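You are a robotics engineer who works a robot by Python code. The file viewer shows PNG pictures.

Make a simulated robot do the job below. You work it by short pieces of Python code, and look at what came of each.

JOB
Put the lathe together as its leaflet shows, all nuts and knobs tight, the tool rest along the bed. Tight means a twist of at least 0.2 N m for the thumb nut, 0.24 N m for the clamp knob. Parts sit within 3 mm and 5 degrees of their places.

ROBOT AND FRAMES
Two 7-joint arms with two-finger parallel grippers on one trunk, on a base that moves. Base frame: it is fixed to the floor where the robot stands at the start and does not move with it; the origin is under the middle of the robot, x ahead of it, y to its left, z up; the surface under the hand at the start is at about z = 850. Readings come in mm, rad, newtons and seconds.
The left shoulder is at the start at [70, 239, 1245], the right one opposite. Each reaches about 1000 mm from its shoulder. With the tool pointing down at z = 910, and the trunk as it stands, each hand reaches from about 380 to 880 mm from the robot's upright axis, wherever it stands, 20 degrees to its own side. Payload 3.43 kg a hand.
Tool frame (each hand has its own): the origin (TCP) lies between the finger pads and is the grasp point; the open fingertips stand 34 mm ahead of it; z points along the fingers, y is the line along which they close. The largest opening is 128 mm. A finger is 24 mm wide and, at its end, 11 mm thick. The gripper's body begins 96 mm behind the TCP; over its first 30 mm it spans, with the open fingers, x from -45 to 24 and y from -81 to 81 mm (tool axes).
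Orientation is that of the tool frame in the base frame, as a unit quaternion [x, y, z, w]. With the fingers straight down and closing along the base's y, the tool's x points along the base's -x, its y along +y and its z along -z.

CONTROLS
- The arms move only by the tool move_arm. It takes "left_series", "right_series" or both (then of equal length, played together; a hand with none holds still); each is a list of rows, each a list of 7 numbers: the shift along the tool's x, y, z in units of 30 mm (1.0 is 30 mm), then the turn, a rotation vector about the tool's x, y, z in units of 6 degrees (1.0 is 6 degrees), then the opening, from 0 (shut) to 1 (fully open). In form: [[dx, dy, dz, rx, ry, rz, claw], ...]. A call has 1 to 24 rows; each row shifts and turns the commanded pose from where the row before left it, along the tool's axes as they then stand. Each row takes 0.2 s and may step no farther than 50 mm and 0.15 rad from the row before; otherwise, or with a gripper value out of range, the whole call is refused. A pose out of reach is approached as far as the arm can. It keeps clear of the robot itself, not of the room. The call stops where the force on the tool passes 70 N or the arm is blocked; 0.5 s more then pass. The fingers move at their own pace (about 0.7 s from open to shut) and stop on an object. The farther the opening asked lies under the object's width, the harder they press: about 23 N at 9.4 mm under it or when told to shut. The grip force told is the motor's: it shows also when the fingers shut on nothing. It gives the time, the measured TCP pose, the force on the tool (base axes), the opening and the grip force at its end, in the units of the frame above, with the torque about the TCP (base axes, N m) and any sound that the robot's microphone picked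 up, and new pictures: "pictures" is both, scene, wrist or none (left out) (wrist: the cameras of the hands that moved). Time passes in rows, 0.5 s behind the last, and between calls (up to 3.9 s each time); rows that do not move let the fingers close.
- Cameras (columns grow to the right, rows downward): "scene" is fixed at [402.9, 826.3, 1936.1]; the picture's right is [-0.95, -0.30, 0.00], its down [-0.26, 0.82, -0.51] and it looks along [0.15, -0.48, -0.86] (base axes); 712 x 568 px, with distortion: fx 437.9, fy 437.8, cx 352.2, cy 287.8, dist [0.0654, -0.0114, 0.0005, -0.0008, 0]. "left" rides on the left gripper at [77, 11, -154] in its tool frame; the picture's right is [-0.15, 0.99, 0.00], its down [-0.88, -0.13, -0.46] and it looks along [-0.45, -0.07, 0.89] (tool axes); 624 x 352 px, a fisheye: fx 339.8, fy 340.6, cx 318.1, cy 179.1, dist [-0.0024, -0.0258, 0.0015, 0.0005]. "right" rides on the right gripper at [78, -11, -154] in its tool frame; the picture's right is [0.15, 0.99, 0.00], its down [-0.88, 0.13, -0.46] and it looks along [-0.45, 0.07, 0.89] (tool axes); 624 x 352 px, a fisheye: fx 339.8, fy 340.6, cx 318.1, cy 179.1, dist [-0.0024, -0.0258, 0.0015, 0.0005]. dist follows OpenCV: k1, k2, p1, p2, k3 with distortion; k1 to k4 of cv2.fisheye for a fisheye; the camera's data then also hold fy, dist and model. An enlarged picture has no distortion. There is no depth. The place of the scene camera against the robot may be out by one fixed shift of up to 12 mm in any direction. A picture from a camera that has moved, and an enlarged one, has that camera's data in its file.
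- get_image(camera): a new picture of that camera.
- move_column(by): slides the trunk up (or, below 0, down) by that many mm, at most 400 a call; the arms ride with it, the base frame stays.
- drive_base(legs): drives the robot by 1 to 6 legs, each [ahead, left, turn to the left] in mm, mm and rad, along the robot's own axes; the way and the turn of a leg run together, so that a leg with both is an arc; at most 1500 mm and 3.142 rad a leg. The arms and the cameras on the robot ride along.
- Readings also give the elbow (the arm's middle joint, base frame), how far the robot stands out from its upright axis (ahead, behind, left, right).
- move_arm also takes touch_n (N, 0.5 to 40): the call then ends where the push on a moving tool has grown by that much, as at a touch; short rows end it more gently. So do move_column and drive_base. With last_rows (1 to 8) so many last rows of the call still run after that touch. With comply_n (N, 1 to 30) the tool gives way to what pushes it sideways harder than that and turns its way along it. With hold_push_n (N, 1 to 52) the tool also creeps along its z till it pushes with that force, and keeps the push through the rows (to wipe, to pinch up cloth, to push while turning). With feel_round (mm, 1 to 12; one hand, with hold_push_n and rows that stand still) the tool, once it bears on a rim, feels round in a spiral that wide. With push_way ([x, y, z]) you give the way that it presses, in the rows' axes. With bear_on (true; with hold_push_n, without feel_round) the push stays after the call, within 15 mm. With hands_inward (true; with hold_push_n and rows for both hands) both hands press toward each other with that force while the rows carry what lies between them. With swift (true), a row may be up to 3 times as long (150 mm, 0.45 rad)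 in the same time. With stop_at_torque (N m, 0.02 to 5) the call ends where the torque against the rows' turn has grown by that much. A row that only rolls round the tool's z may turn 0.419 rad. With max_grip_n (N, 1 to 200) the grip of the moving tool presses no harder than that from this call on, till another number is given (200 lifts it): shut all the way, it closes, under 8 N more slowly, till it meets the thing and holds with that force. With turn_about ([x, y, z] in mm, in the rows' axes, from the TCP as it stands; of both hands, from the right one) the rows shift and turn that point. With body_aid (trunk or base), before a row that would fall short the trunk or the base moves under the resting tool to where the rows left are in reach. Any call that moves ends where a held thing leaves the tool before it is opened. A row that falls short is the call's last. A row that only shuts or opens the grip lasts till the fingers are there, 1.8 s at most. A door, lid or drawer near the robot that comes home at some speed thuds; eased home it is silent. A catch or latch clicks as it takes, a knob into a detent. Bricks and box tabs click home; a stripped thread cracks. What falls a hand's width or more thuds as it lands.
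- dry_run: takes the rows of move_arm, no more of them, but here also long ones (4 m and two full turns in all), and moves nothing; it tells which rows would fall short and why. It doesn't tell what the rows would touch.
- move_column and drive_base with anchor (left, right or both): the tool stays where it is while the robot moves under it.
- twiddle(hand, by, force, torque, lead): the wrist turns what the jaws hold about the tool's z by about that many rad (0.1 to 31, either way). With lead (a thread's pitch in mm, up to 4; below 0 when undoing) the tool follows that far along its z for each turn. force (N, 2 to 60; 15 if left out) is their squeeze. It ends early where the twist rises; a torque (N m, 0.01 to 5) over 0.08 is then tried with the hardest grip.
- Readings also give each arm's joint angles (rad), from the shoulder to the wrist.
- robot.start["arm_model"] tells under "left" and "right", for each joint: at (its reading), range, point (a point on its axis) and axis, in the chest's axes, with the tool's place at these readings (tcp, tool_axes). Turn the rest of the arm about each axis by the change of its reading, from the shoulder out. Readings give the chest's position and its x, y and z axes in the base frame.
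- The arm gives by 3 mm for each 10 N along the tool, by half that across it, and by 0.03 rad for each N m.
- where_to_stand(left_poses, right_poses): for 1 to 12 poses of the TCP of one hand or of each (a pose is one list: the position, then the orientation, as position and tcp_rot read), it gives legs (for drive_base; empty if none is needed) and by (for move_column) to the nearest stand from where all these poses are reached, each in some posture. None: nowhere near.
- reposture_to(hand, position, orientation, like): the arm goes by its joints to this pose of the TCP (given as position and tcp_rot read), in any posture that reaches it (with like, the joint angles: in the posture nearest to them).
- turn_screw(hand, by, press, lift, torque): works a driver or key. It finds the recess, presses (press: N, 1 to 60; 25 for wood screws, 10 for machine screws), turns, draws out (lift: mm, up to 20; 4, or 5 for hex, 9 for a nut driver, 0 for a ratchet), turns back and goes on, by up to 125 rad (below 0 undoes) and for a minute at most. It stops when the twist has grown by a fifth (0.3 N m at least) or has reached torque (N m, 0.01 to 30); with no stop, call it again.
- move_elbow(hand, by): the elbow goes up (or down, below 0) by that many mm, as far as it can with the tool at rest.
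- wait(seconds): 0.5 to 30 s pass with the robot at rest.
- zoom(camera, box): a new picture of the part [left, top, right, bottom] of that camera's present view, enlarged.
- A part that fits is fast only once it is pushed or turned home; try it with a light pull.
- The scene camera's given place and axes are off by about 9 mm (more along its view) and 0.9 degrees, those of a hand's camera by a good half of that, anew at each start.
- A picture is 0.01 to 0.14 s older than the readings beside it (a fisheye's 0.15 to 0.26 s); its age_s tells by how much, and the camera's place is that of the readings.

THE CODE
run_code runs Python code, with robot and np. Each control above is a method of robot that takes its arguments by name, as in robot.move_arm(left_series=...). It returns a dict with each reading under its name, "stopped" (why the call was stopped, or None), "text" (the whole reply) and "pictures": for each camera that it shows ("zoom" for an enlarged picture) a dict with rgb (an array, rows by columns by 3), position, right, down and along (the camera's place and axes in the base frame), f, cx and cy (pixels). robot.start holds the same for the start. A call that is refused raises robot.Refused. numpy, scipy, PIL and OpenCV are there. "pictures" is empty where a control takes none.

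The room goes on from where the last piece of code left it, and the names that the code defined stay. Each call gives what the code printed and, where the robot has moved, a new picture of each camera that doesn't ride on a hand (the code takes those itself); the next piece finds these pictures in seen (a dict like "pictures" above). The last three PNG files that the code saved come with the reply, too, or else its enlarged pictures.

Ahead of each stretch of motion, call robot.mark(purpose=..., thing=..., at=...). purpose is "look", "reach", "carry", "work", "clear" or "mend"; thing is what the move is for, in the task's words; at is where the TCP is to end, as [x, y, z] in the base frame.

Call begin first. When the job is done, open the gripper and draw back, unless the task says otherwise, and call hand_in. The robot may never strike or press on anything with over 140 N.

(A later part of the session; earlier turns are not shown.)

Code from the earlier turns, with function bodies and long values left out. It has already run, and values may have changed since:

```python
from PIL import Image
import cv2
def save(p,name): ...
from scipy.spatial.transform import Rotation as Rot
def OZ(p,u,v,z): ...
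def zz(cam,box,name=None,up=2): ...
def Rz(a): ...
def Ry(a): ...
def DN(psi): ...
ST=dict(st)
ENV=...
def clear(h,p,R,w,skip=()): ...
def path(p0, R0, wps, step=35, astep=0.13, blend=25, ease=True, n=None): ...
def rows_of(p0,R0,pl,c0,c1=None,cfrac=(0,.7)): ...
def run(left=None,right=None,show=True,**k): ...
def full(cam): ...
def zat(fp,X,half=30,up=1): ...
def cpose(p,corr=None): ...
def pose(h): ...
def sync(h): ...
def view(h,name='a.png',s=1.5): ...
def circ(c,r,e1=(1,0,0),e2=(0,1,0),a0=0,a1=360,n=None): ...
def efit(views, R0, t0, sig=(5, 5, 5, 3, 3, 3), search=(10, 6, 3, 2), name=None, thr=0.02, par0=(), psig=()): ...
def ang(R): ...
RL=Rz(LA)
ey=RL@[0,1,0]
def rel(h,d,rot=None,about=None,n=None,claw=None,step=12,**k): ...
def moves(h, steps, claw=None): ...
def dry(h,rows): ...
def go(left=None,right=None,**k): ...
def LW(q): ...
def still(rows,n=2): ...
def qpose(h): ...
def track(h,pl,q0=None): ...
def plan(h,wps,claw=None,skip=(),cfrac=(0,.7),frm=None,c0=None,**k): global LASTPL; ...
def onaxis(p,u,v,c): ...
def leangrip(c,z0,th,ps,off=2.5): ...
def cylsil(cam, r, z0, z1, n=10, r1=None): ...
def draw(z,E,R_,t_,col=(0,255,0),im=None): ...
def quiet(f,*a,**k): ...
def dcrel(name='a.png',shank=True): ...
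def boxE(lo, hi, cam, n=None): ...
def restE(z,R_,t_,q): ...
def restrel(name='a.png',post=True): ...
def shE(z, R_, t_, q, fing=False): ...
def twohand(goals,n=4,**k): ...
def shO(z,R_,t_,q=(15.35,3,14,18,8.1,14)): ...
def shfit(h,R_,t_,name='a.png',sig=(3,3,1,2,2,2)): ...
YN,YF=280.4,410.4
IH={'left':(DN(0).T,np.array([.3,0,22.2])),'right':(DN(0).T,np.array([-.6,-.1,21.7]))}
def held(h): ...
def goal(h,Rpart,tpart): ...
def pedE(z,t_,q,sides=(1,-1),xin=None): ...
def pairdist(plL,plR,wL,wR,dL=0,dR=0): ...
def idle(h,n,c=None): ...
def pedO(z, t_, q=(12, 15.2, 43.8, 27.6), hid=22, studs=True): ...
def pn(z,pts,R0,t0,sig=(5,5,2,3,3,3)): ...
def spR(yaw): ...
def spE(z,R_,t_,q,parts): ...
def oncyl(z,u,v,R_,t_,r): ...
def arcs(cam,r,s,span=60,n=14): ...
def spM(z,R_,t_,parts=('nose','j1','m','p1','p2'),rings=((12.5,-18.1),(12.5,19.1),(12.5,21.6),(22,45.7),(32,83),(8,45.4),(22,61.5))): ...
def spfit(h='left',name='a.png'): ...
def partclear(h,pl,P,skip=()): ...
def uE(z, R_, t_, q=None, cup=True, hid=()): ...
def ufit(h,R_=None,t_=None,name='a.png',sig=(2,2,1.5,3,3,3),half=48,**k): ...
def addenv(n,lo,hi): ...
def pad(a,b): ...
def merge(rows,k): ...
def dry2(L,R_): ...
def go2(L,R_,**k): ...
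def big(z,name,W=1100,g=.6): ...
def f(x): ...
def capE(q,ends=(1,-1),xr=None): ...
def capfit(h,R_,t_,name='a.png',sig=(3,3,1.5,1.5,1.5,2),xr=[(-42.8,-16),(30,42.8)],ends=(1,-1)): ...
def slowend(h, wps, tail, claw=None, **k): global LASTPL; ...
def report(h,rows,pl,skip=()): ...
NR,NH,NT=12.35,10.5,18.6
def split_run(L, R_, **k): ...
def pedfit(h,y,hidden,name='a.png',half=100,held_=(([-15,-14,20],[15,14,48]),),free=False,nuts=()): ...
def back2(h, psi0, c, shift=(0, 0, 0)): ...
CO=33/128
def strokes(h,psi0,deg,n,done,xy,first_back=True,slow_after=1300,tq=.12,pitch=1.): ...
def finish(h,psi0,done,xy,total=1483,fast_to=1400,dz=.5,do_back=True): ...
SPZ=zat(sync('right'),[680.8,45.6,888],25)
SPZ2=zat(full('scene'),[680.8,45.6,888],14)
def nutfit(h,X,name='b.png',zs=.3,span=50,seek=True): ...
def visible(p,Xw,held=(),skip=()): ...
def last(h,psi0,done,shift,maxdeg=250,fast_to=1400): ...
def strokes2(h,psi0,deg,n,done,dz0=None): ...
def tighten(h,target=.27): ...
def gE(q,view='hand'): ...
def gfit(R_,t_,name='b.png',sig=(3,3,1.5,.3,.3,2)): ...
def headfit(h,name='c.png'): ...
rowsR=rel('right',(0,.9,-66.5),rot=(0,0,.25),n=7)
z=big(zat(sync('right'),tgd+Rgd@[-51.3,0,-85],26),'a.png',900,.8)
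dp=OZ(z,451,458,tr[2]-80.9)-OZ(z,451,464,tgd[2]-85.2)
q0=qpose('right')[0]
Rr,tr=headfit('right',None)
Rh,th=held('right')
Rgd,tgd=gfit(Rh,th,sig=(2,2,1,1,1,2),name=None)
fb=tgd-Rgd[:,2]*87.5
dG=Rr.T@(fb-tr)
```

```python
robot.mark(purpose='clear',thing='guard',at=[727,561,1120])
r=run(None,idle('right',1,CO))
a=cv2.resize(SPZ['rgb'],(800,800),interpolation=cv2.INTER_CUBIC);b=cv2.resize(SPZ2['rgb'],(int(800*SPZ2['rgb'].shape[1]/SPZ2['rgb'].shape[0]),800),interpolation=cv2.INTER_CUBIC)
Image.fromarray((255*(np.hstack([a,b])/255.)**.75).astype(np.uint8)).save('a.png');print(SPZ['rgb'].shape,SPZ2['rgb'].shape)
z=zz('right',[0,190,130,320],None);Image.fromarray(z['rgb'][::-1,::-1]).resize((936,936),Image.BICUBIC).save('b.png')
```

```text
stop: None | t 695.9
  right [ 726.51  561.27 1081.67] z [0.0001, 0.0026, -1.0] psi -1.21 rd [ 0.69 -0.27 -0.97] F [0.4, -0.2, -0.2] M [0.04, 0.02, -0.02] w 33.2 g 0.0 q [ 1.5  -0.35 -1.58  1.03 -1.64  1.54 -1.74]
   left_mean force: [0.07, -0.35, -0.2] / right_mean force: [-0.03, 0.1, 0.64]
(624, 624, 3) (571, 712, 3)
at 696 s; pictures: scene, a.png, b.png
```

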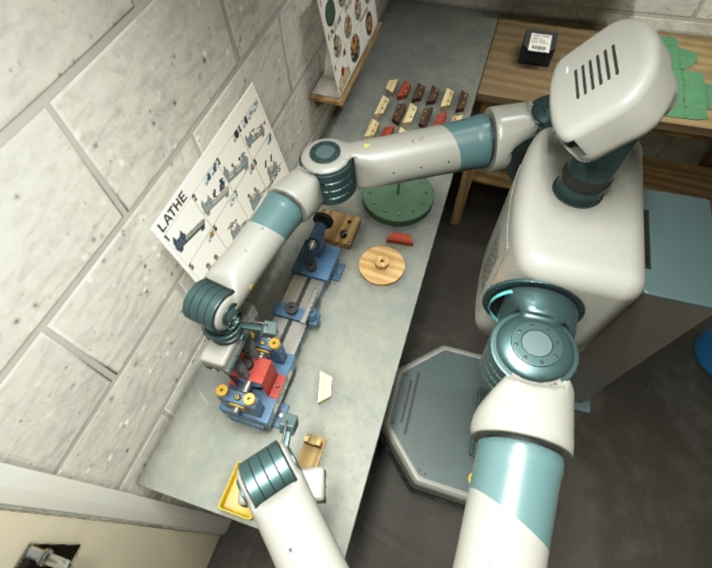

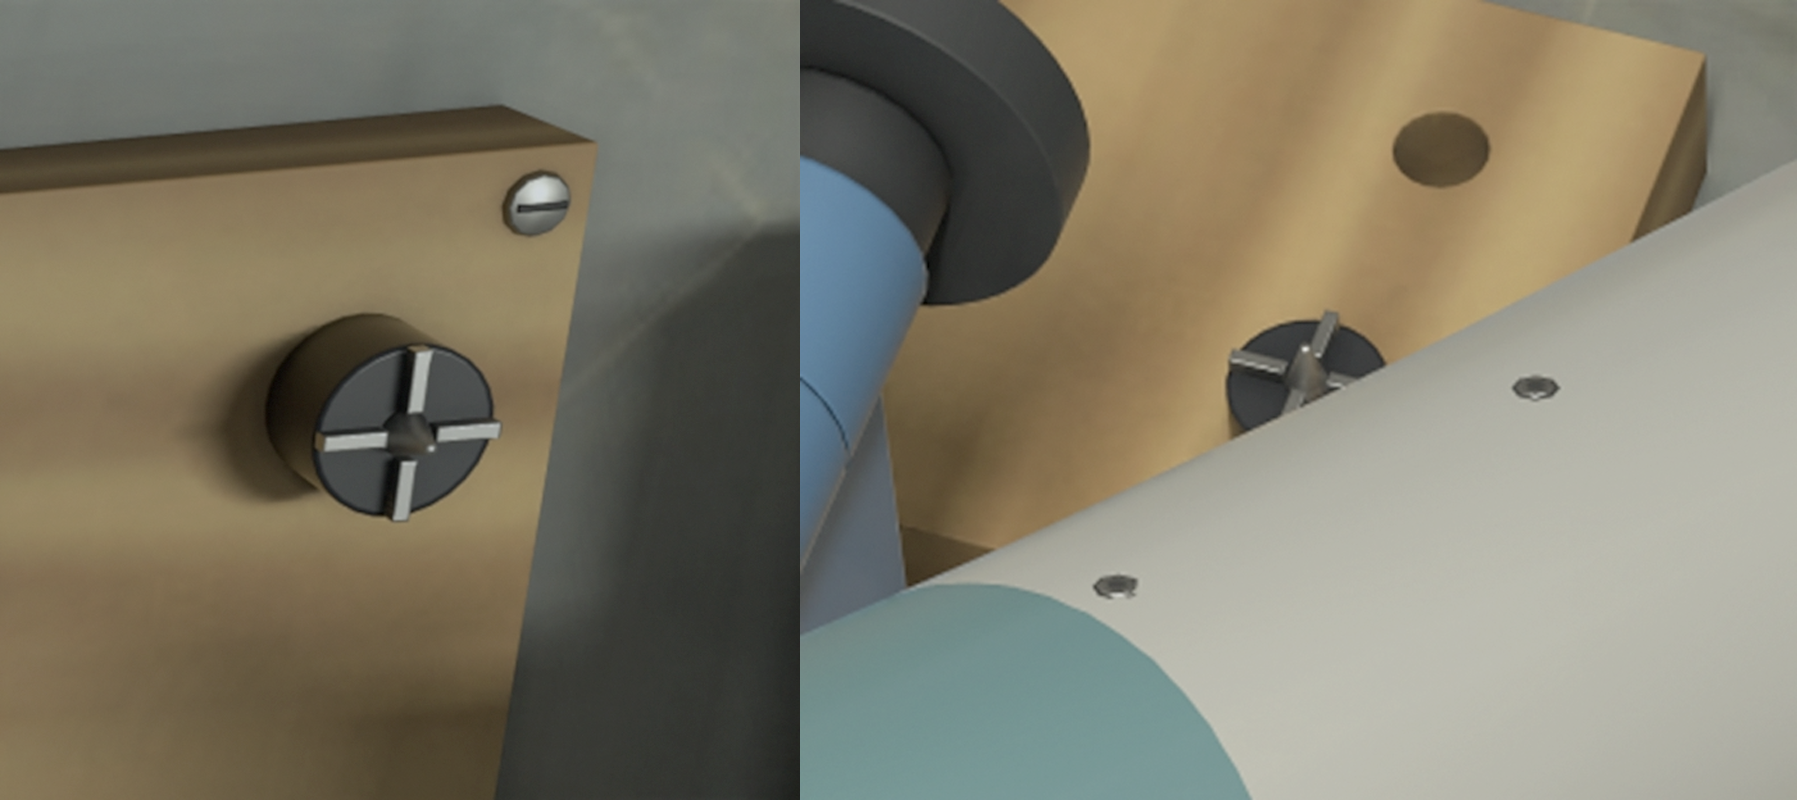

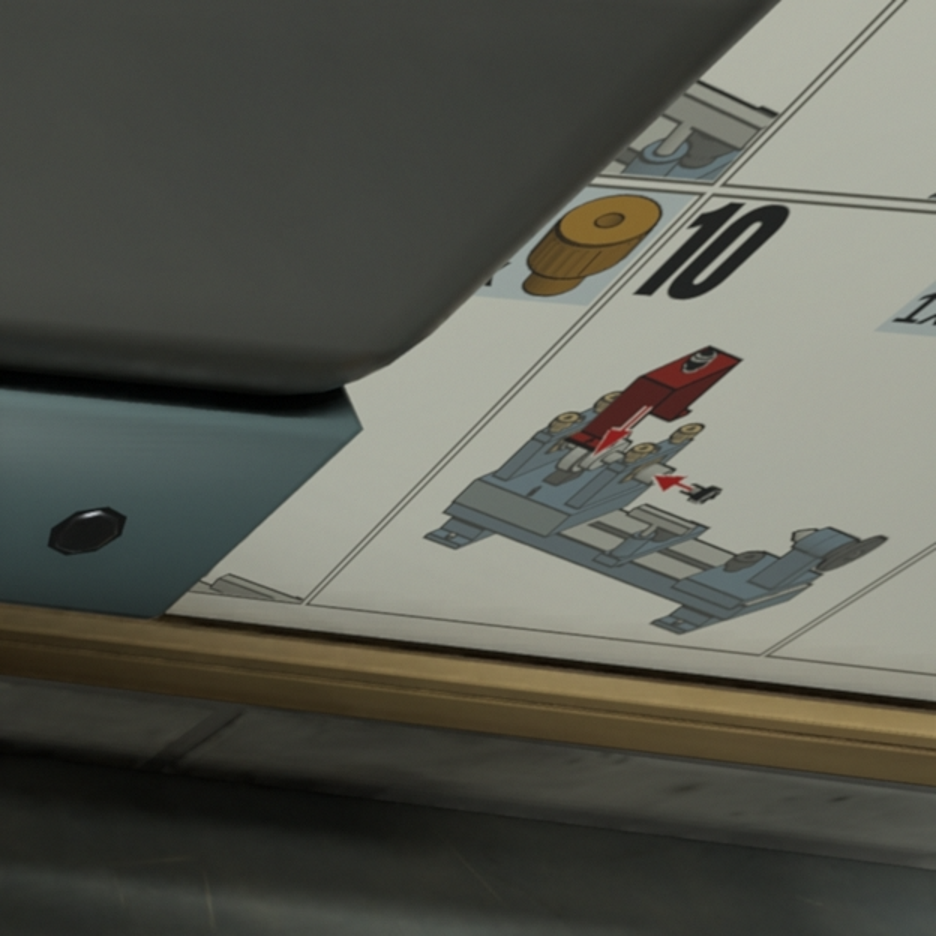

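```python
addenv('grd',(-62,317,948),(62,374,1036));addenv('grdK',(-12,333,1036),(12,358,1060));ENV.pop('guard',None)
SC=np.array([680.8,45.6,875.6]);NOSE=LW((0,YN-49.3,998.8));print(NOSE)
def spur_place(rho):
    xp=RL@[np.sin(np.radians(rho)),0,-np.cos(np.radians(rho))];zp=-ey;return np.array([xp,np.cross(zp,xp),zp]).T
def spur_ih(th,z0=5.5):
    pg,Rg=leangrip(SC,SC[2]+z0,th,0,off=2.5);return Rg.T,Rg.T@(SC-pg)
old=IH['right']
for th in(30,36,42):
  for rho in(0,15,30):
    IH['right']=spur_ih(th);best={}
    for gap in(0,30):
        pg,Rg=goal('right',spur_place(rho),NOSE-ey*gap)
        for n,(d,pt) in clear('right',pg,Rg,30,['spindle']).items():best[n]=min(best.get(n,999),d)
    print(th,rho,[(n,round(d)) for n,d in sorted(best.items(),key=lambda x:x[1])[:4]])
for th in(30,36):
  for ps in(20,0,-20,-40):
    best={}
    for dz in(0,20,45):
        pg,Rg=leangrip(SC,SC[2]+5.5+dz,th,ps,off=2.5)
        for n,(d,pt) in clear('right',pg,Rg,36,['spur','block','table']).items():best[n]=min(best.get(n,999),d)
    print('pick',th,ps,[(n,round(d)) for n,d in sorted(best.items(),key=lambda x:x[1])[:3]])
```

```text
[725.36 447.57 998.8 ]
30 0 [('shelf', 14), ('rest', 19), ('leaf', 33), ('shN', 36)]
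30 15 [('rest', 17), ('shelf', 26), ('socket', 33), ('shN', 36)]
30 30 [('rest', 9), ('socket', 29), ('knobB', 32), ('shN', 36)]
36 0 [('shelf', 14), ('rest', 22), ('leaf', 33), ('shN', 36)]
36 15 [('rest', 17), ('shelf', 30), ('socket', 34), ('shN', 36)]
36 30 [('rest', 14), ('socket', 32), ('knobB', 33), ('shN', 36)]
42 0 [('shelf', 15), ('rest', 22), ('leaf', 35), ('shN', 36)]
42 15 [('rest', 18), ('socket', 35), ('shN', 36), ('knobB', 37)]
42 30 [('rest', 14), ('socket', 33), ('knobB', 33), ('shN', 36)]
pick 30 20 [('bed', 24), ('wheel', 24), ('tplate', 42)]
pick 30 0 [('wheel', 18), ('bed', 28), ('tshaft', 37)]
pick 30 -20 [('wheel', 14), ('bed', 21), ('tshaft', 29)]
pick 30 -40 [('wheel', 0), ('barrel', 5), ('tshaft', 15)]
pick 36 20 [('bed', 25), ('wheel', 27), ('tplate', 43)]
pick 36 0 [('wheel', 21), ('bed', 28), ('tshaft', 42)]
pick 36 -20 [('wheel', 14), ('bed', 20), ('tshaft', 31)]
pick 36 -40 [('wheel', 8), ('bed', 15), ('barrel', 16)]
at 696 s; pictures: none, as the robot has not moved
```

```python
THS,PSS,RHO=33,3,10
IH['right']=spur_ih(THS);pk,Rk=leangrip(SC,SC[2]+5.5,THS,PSS,off=2.5);pp,Rpp=goal('right',spur_place(RHO),NOSE-ey*32);pe,_=goal('right',spur_place(RHO),NOSE)
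p,R=pose('right')
rowsR=plan('right',[(p+[0,0,42],R),((690,430,1122),R),((630,180,1050),Rz(2)@Ry(-25)@DN(0)),(pk+[-12,0,62],Rk),(pk+[0,0,30],Rk)],claw=36/128,cfrac=(.35,.9),blend=22,step=40,skip=['grd','grdK']);plR=LASTPL;print(dry('right',rowsR))
Rmid=Rot.from_rotvec(Rot.from_matrix(Rpp@Rk.T).as_rotvec()*.45).as_matrix()@Rk
pl=path(pk,Rk,[(pk+[0,0,45],Rk),((625,190,1030),Rmid),((700,350,1055),Rpp),(pp,Rpp),(pe,Rpp)],step=36)
allp=plR+[(pk,Rk)]+pl;rr=rows_of(p,R,allp,.2);print(dry('right',rr))
for q,_ in track('right',allp)[len(plR)::2]:print(q.round(2))
report('right',rr[len(plR)+1:],pl,['spur','block','table','spindle'])
```

```text
right 18 rows; clear: [('wheel', 12, 14, [-12, 18, 34]), ('spur', 13, 17, [12, -18, 34]), ('barrel', 26, 14, [-12, 29, 34]), ('bed', 29, 17, [12, 30, 34])] arm (112, 'leaf', 0) q [ 1.31  0.94 -2.02  2.34 -2.78  1.24 -1.45]
True
True
[ 1.25  0.92 -2.03  2.28 -2.84  1.21 -1.43]
[ 1.34  0.94 -1.99  2.37 -2.69  1.25 -1.43]
[ 1.37  0.9  -1.89  2.38 -2.47  1.24 -1.28]
[ 1.37  0.86 -1.81  2.38 -2.28  1.2  -1.13]
[ 1.36  0.83 -1.72  2.37 -2.14  1.14 -0.97]
[ 1.32  0.8  -1.65  2.31 -2.02  1.04 -0.85]
[ 1.27  0.76 -1.59  2.21 -1.92  0.92 -0.77]
[ 1.21  0.72 -1.53  2.13 -1.86  0.81 -0.66]
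[ 1.14  0.68 -1.47  2.06 -1.83  0.7  -0.54]
[ 1.06  0.6  -1.43  1.96 -1.84  0.59 -0.42]
[ 1.03  0.49 -1.45  1.83 -1.86  0.56 -0.45]
right 21 [('wheel', (8, 2, [-12, 24, 17])), ('rest', (14, 14, [-12, -24, 34])), ('shelf', (23, 20, [-24, 67, -96])), ('barrel', (24, 3, [-12, 24, 26]))] arm (67, 'barrel', 19) q [ 1.33  0.45 -1.87  1.82 -1.96  0.24 -0.14]
at 696 s; pictures: scene
```

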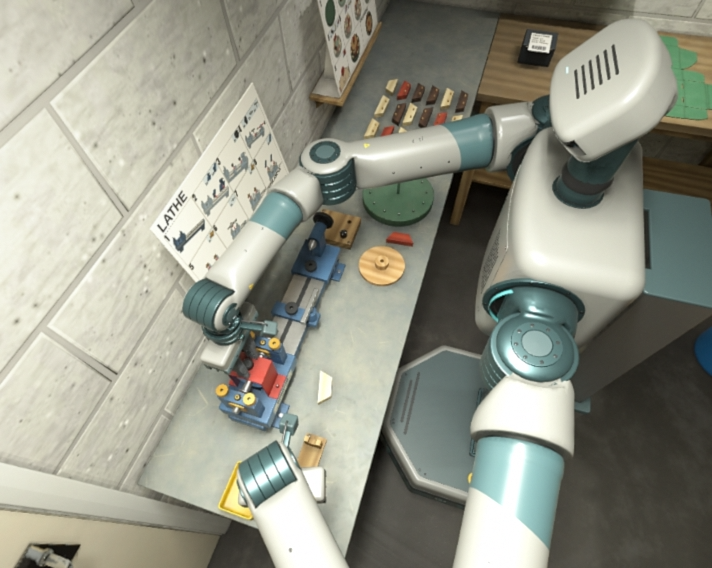

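```python
PSS=14;pk,Rk=leangrip(SC,SC[2]+5.5,THS,PSS,off=2.5)
rowsR=plan('right',[(p+[0,0,42],R),((680,430,1122),R),((605,170,1040),Rz(10)@Ry(-25)@DN(0)),(pk+[-30,-5,68],Rk),(pk+[0,0,32],Rk)],claw=36/128,cfrac=(.35,.9),blend=22,step=40,skip=['grd','grdK']);plR=LASTPL
print(dry('right',rows_of(p,R,plR+[(pk,Rk)],.2)))
robot.mark(purpose='reach',thing='spur centre',at=(pk+[0,0,32]).round(1).tolist())
r=go(None,rowsR)
z=big(zat(sync('right'),SC+[0,0,10],36),'a.png',900,.7);view('right','b.png')
```

```text
right 18 rows; clear: [('spur', 15, 17, [12, 18, 34]), ('wheel', 28, 17, [-13, 34, -10]), ('bed', 30, 17, [0, 30, 34]), ('nNF', 34, 0, [12, -28, 34])] arm (113, 'leaf', 0) q [ 1.32  1.01 -2.02  2.33 -2.77  1.07 -1.67]
dry right right hand would fall short: row 13 (row 13: joint 4 at its end (1 is at the shoulder); short by 39.0 mm and 0.052 rad; another posture of the arm reaches the last pose; with body_aid the robot looks for a place from which the rows are in reach)
False
dry right right hand would fall short: row 13, 14 (row 13: joint 4 at its end (1 is at the shoulder); short by 39.0 mm and 0.052 rad; another posture of the arm reaches the last pose; with body_aid the robot looks for a place from which the rows are in reach)
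Traceback (most recent call last):
  File "code226", line 6, in <module>
    r=go(None,rowsR)
  File "code38", line 14, in go
    if r:assert dry(h,r),'not in reach'
                ~~~^^^^^
AssertionError: not in reach
at 696 s; pictures: scene
```

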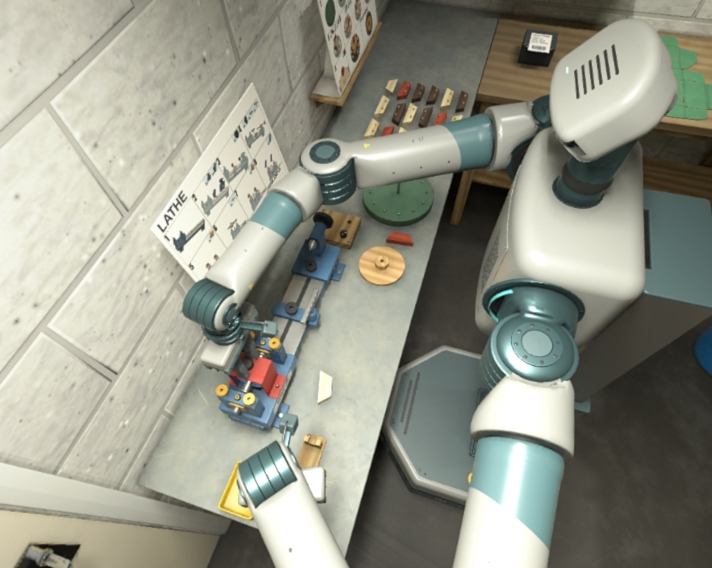

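```python
def wsd(h,pl):
    sh_=np.array(ST['chest position'])*[0,0,1]+([241,531,0] if h=='left' else [241,52,0]);return [int(np.linalg.norm(p_-R_[:,2]*236-sh_)) for p_,R_ in pl]
rowsR=plan('right',[(p+[0,0,42],R),((680,430,1122),R),((625,190,1025),Rz(8)@Ry(-12)@DN(0)),(pk+[-22,2,66],Rz(13)@Ry(-29)@DN(0)),(pk+[0,0,32],Rk)],claw=36/128,cfrac=(.35,.9),blend=22,step=40,skip=['grd','grdK']);plR=LASTPL;print(wsd('right',plR))
assert dry('right',rows_of(p,R,plR+[(pk,Rk)],.2))
robot.mark(purpose='reach',thing='spur centre',at=(pk+[0,0,32]).round(1).tolist())
r=go(None,rowsR)
z=big(zat(sync('right'),SC+[0,0,10],36),'a.png',900,.7);view('right','b.png')
```

```text
right 18 rows; clear: [('spur', 15, 17, [12, 18, 34]), ('wheel', 24, 13, [-12, -29, 34]), ('bed', 30, 17, [0, 30, 34]), ('rest', 33, 9, [-12, 29, 34])] arm (112, 'leaf', 0) q [ 1.23  1.03 -1.9   2.33 -2.75  1.09 -1.73]
[703, 681, 647, 614, 580, 546, 514, 482, 452, 424, 398, 375, 357, 345, 340, 345, 364, 373]
stop: None | t 700.8
  right [671.01  45.49 945.94] z [0.5267, 0.1326, -0.8397] psi 13.91 rd [ 0.29 -2.29 -0.94] F [1.0, 0.2, -0.4] M [0.06, -0.03, 0.0] w 36.3 g 0.2 q [ 1.23  1.02 -1.9   2.32 -2.75  1.1  -1.73]
at 701 s; pictures: scene, a.png, b.png
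```

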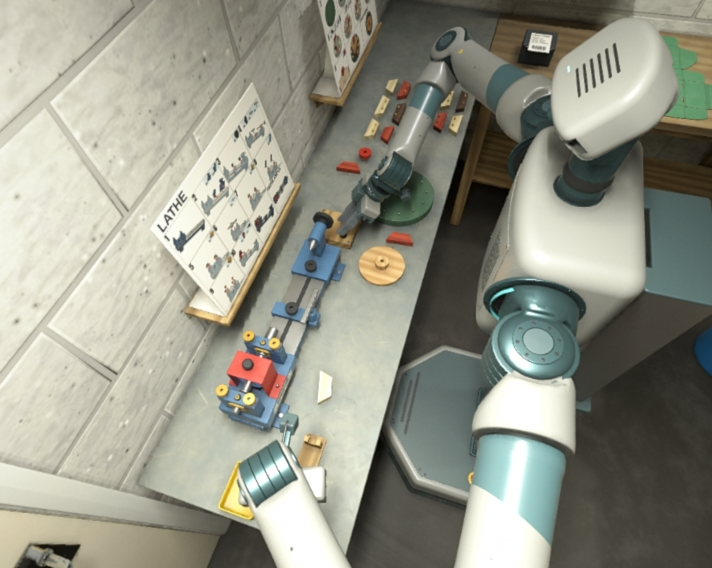

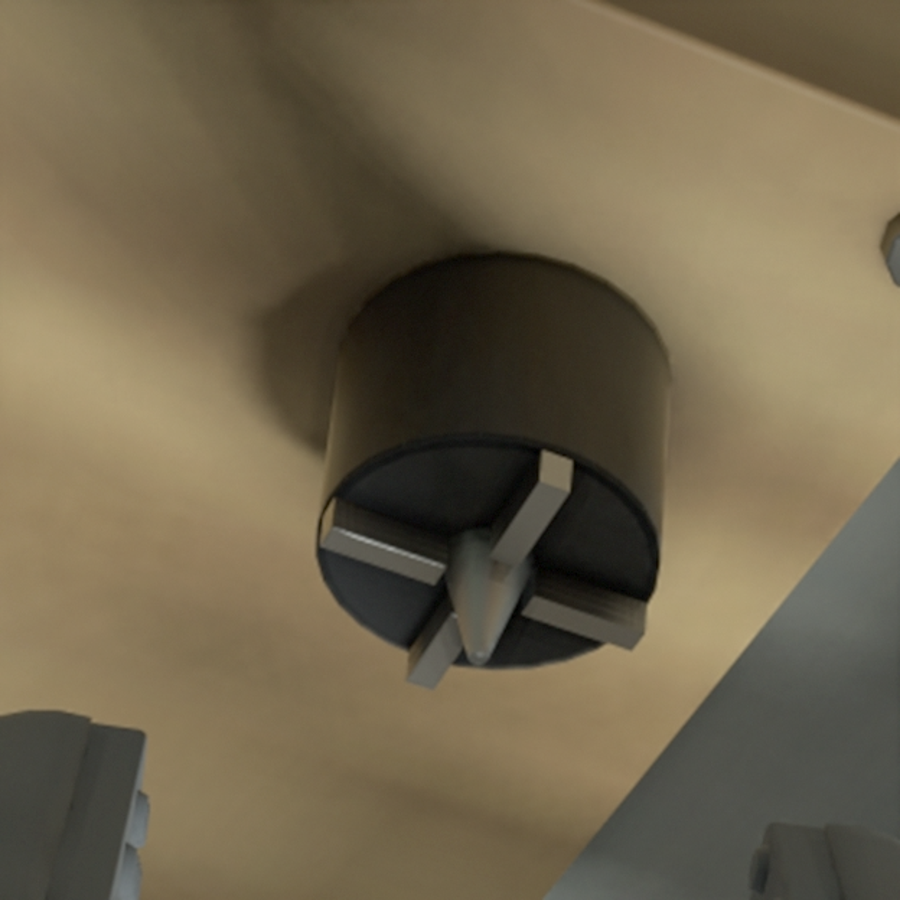

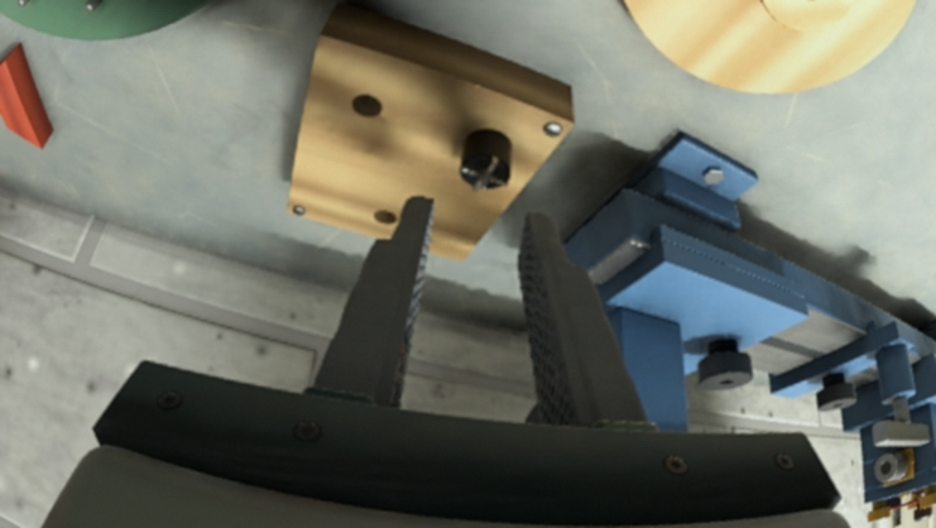

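```python
def scE(z,R_,t_,q=(10.5,15.),shank=None,rim=True,span=75):
    r_,h_=q;cam=R_.T@(cpose(z)[1]-t_);E=cylsil(cam,r_,1,h_-1,8)+[arcs(cam,r_,.3,span,16)]
    if rim:E+=[arcs(cam,r_,h_,span,16),arcs(-cam,r_,h_,span,16)]
    if shank:E+=cylsil(cam,5.9,-shank[1],-shank[0],8)
    return E
z=zat(sync('right'),SC+[0,0,10],36);zs=zat(full('scene'),SC+[0,0,10],12)
Rs_,ts_,SQ=efit([(z,lambda q:scE(z,np.eye(3),SC,q))],np.eye(3),SC,sig=(3,3,.5,.3,.3,.01),par0=(10.5,15),psig=(.3,2),search=(30,16,8,4,2),name='a.png',thr=.008)
z['up']=900/624;print(ts_,'tip',onaxis(z,479,661,ts_))
im=draw(zs,scE(zs,np.eye(3),ts_,SQ),np.eye(3),ts_);Image.fromarray(im).save('b.png')
```

```text
fit d [ 0.86  3.17  0.13 -0.05  0.02 -0.  ] par [10.85 16.03] n 63 / 64 med 0.28 in1 0.92
[681.66  48.77 875.73] tip (np.float64(0.08), np.float64(900.07))
at 701 s; pictures: a.png, b.png
```

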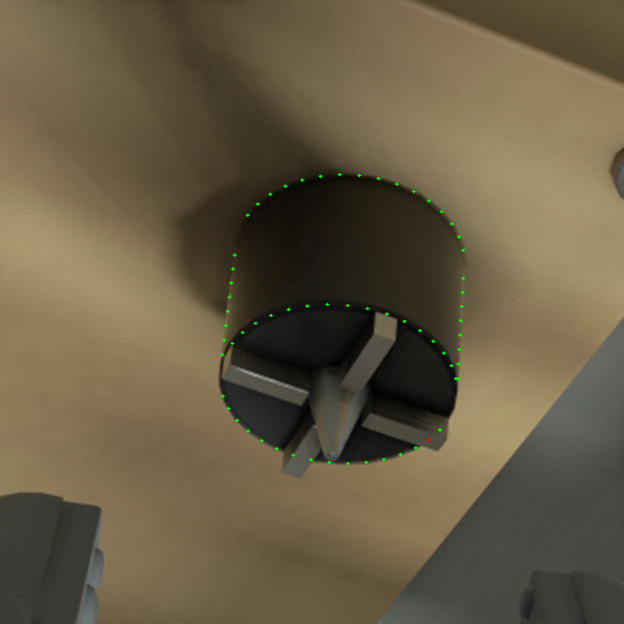

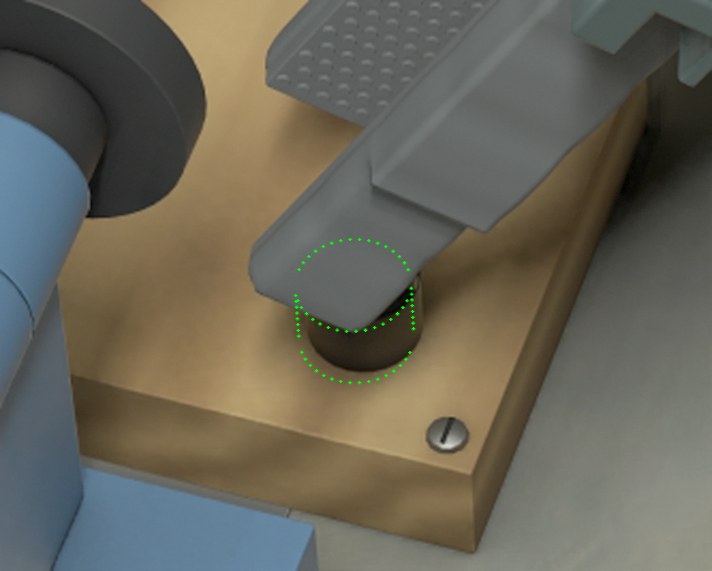

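```python
pk,Rk=leangrip(ts_,ts_[2]+5,THS,PSS,off=3.)
rowsR=plan('right',[(pk,Rk)],claw=31/128,n=5,skip=['spur','block','table'])
r=go(None,still(rowsR,1))
def scfit(R_,t_,name='a.png',sig=(3,3,.7,.3,.3,.01),half=40,**k):
    z=zat(sync('right'),t_+R_[:,2]*5,half);R1,t1,_=efit([(z,scE(z,R_,t_,SQ,**k))],R_,t_,sig=sig,search=(20,12,6,3,2),name=name,thr=.008);p,R=pose('right');print('spur',t1,R1[:,2].round(4).tolist(),'in tool',R.T@(t1-p),(R.T@R1[:,2]).round(4).tolist());return R1,t1
Rs_,ts_=scfit(np.eye(3),ts_);zs=zat(full('scene'),SC+[0,0,10],14);save(zs,'b.png')
p,R=pose('right');print('corner gap',(p+R@[12,0,34])[2]-ts_[2],'off',(Rz(PSS).T@(ts_-p-R@[12,0,34]))[:2])
```

```text
right 5 rows; clear: [('bed', 24, 1, [-12, 28, 34]), ('wheel', 28, 0, [-13, 33, -10])] arm (129, 'wheel', 4) q [ 1.17  0.99 -1.91  2.27 -2.81  1.07 -1.7 ]
stop: None | t 702.4
  right [670.67  44.09 915.54] z [0.5271, 0.1312, -0.8396] psi 13.87 rd [ 0.73 -1.19 -0.64] F [0.2, 0.3, -0.5] M [-0.01, 0.0, -0.02] w 30.7 g 0.1 q [ 1.16  1.   -1.91  2.26 -2.82  1.07 -1.71]
fit d [-0.4  -2.17 -0.51  0.13  0.03  0.  ] par [] n 54 / 64 med 0.37 in1 0.81
spur [681.25  46.6  875.21] [0.0006, -0.0023, 1.0] in tool [12.78 -0.14 39.77] [-0.5432, -0.0012, -0.8396]
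corner gap 5.266708002644805 off [ 2.48 -0.14]
at 702 s; pictures: scene, a.png, b.png
```

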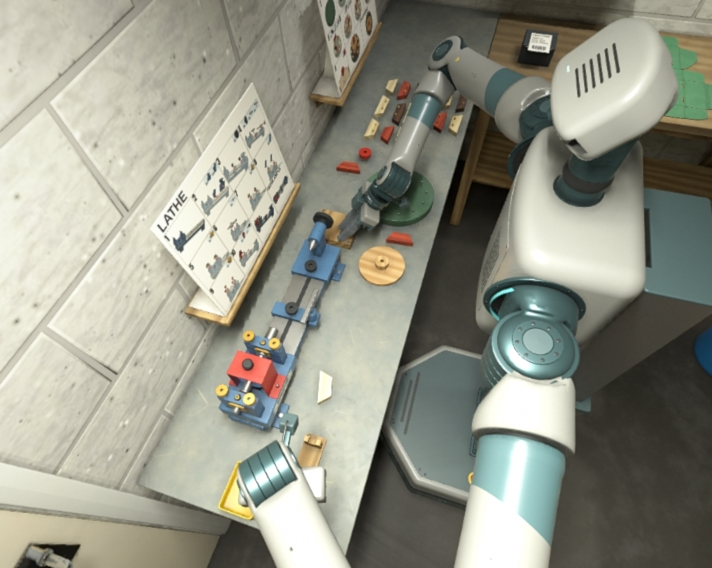

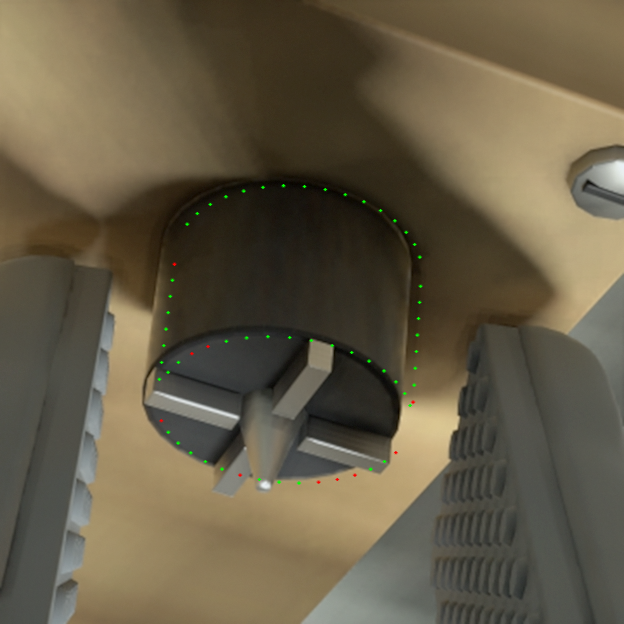

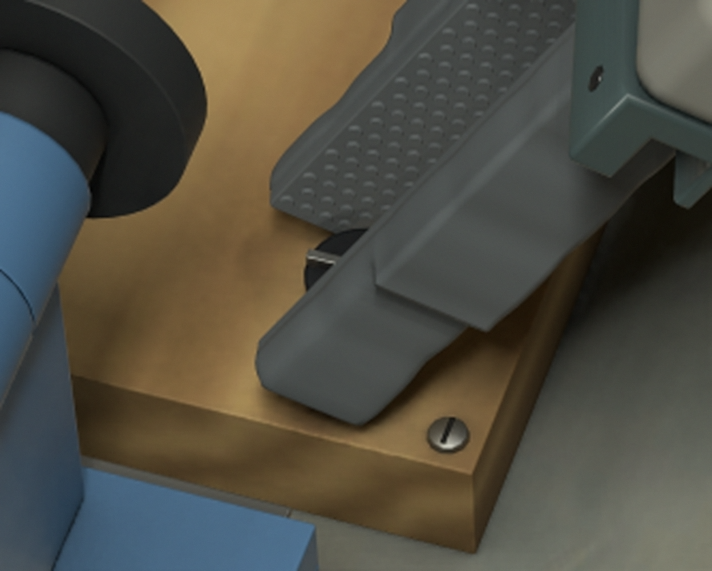

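```python
Rs_,ts_=scfit(np.eye(3),ts_+R@[.3,-.9,0],name=None);p,R=pose('right');dy=(R.T@(ts_-p))[1]
r=run(None,[[0,float(dy)/30,0,0,0,0,27/128]]+idle('right',2,0.))
Rs_,ts_=scfit(np.eye(3),ts_);p,R=pose('right');IH['right']=(R.T@Rz(PSS),R.T@(ts_-p))
```

```text
fit d [-1.41 -0.71  1.06 -0.06  0.14 -0.  ] par [] n 63 / 64 med 0.45 in1 0.89
spur [679.81  44.96 876.11] [0.0024, 0.0011, 1.0] in tool [13.8  -1.39 38.04] [-0.5454, 0.0016, -0.8382]
stop: None | t 703.3
  right [671.75  43.35 914.19] z [0.5342, 0.1301, -0.8353] psi 13.79 rd [-1.45 -0.75  2.41] F [0.2, 0.3, -0.5] M [0.02, 0.01, -0.02] w 20.4 g 22.8 q [ 1.16  1.   -1.9   2.27 -2.83  1.07 -1.7 ]
   left_mean force: [-0.21, -0.01, 0.33] / right_mean force: [-0.3, -0.31, 0.08]
fit d [ 1.53  0.57 -0.88 -0.21  0.09  0.  ] par [] n 62 / 64 med 0.49 in1 0.69
spur [681.34  45.54 875.23] [0.0016, 0.0036, 1.0] in tool [13.2  -0.11 37.95] [-0.5518, 0.0019, -0.834]
at 703 s; pictures: scene, a.png
```

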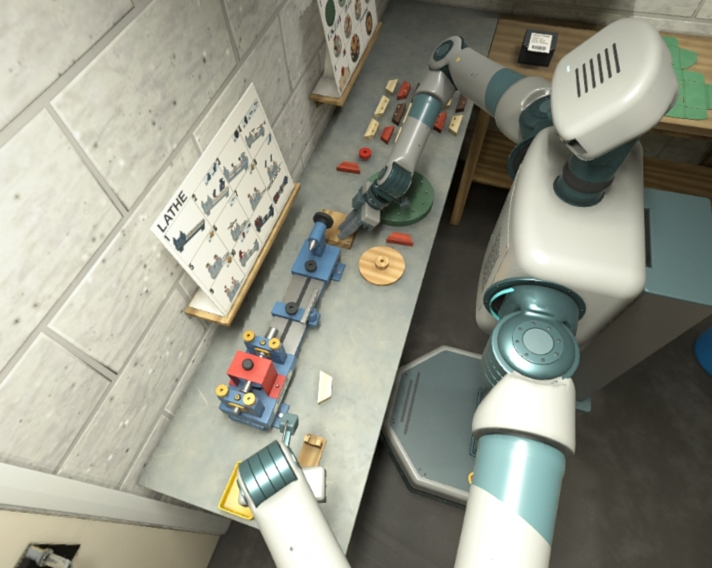

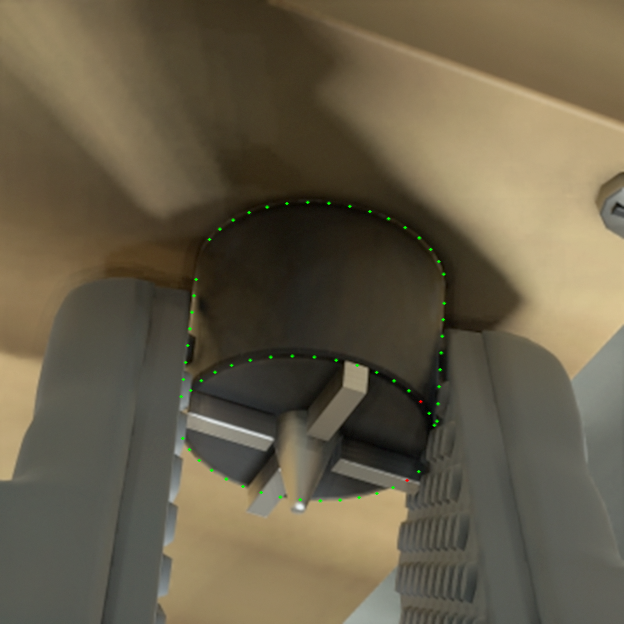

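```python
robot.mark(purpose='carry',thing='spur centre',at=pp.round(1).tolist())
r=go(None,still(moves('right',[(0,0,3),(0,0,6),(0,0,8),(0,0,9),(0,0,8),(0,0,4)]),1))
Rh,th=held('right');z=big(zat(sync('right'),th-Rh[:,2]*2,52),'b.png',900,.7)
Rs_,ts_=scfit(Rh,th,sig=(2,2,1,2,2,.01),half=52,shank=(9,21))
```

```text
stop: None | t 705.0
  right [671.4   41.33 953.59] z [0.5336, 0.1301, -0.8357] psi 13.77 rd [-0.1   0.97  0.11] F [-0.3, 0.3, -0.4] M [0.01, -0.01, -0.02] w 20.4 g 22.7 q [ 1.24  1.03 -1.91  2.34 -2.75  1.11 -1.72]
fit d [ 0.7  -0.04 -0.62 -0.25  1.06 -0.  ] par [] n 78 / 80 med 0.22 in1 0.83
spur [681.65  43.67 914.  ] [0.0176, 0.0085, 0.9998] in tool [12.95 -0.15 38.85] [-0.5651, 0.0033, -0.825]
at 705 s; pictures: scene, b.png, a.png
```

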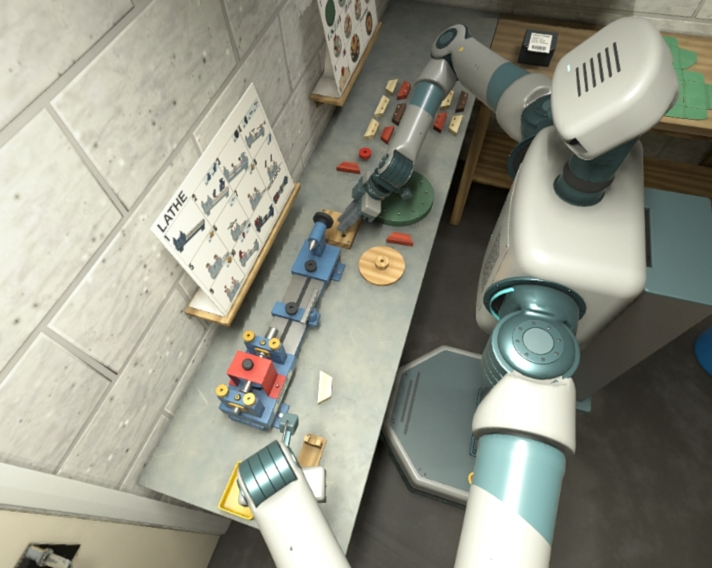

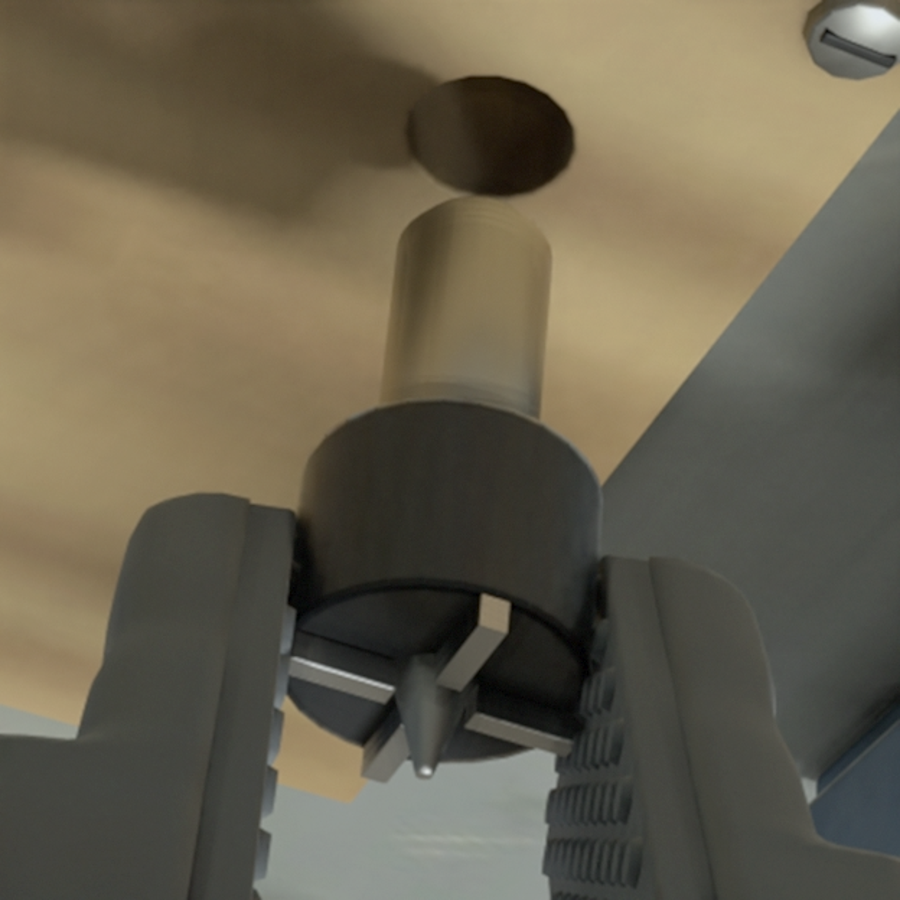

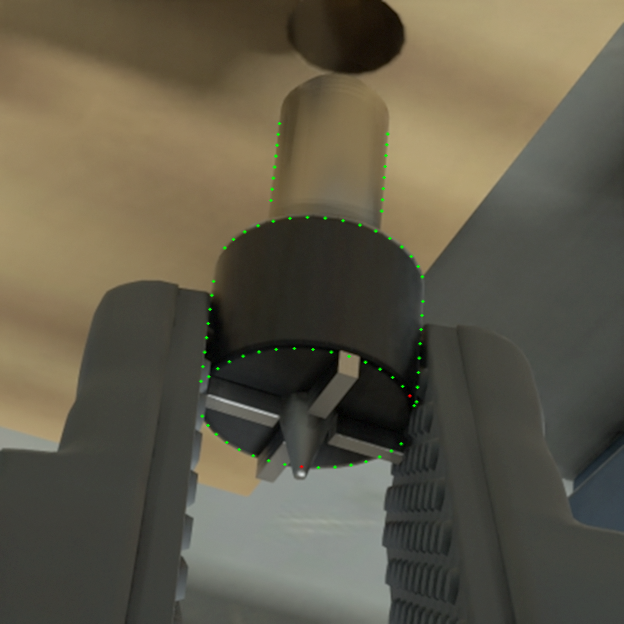

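```python
p,R=pose('right');IH['right']=(IH['right'][0],np.array([13.0,-.1,38.6]))
e=oncyl(z,478,208,Rs_,ts_,5.9);print('shank end about',e)
pp,Rpp=goal('right',spur_place(RHO),NOSE-ey*31.5)
def slerp(A_,B_,t):return Rot.from_rotvec(Rot.from_matrix(B_@A_.T).as_rotvec()*t).as_matrix()@A_
rowsR=slowend('right',[(p+[-28,8,22],slerp(R,Rpp,.06)),((622,190,1030),slerp(R,Rpp,.5)),((690,320,1075),slerp(R,Rpp,.95)),(pp+[-3,-22,14],Rpp),(pp+[0,-7,3],Rpp)],[(0,4.5,-2),(0,2.5,-1)],step=36,blend=18);plR=LASTPL
Ps=np.array([[0,0,z_,r_] for z_,r_ in((-20,6),(-10,6),(4,11),(12,11),(22,2))]);report('right',rowsR,plR,['spur','table']);partclear('right',plR,Ps,['spur','table']);print(wsd('right',plR),pairdist([],plR,33,21))
print(dry('right',rowsR+rows_of(pp,Rpp,[(pp+ey*34,Rpp)],0.)))
```

```text
shank end about [ -5.88  -0.43 -21.81]
right 22 [('shelf', (22, 19, [-24, 67, -96])), ('rest', (23, 21, [-13, -26, -10])), ('wheel', (26, 2, [-12, 10, 34])), ('spindle', (35, 21, [12, 10, 34]))] arm (58, 'wheel', 21) q [ 1.    0.53 -1.41  1.84 -1.83  0.59 -0.5 ]
 part: [('spindle', (4, 21)), ('block', (23, 0)), ('rest', (26, 12)), ('tplate', (29, 3)), ('bed', (35, 2)), ('wheel', (35, 2))]
[356, 342, 343, 346, 350, 354, 359, 363, 369, 382, 396, 409, 422, 433, 443, 451, 469, 495, 512, 518, 520, 521] [577, 566, 551, 533, 516, 500, 487, 474, 464, 458, 445, 434, 420, 406, 392, 376, 363, 364, 364, 361, 359, 358]
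True
at 705 s; pictures: scene
```

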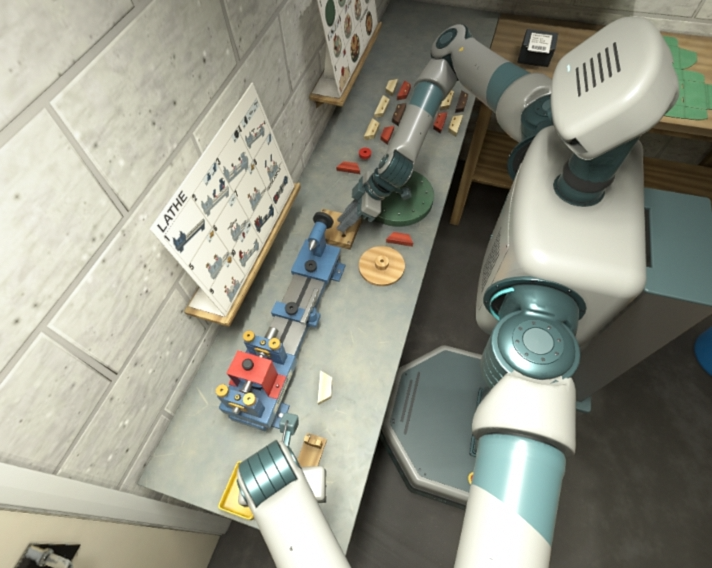

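```python
r=go(None,still(rowsR,1))
z=big(zat(sync('right'),NOSE-ey*8,75),'a.png',1100,.7);zs=big(zat(full('scene'),NOSE-ey*8,24),'b.png',1100,.8)
```

```text
stop: None | t 710.5
  right [ 719.6   378.13 1009.23] z [0.1068, 0.8321, -0.5443] psi -91.14 rd [ 0.7  -1.03 -1.83] F [0.1, 0.5, -1.8] M [-0.02, -0.02, -0.01] w 20.4 g 23.0 q [ 0.99  0.52 -1.4   1.85 -1.83  0.6  -0.5 ]
at 710 s; pictures: scene, a.png, b.png
```

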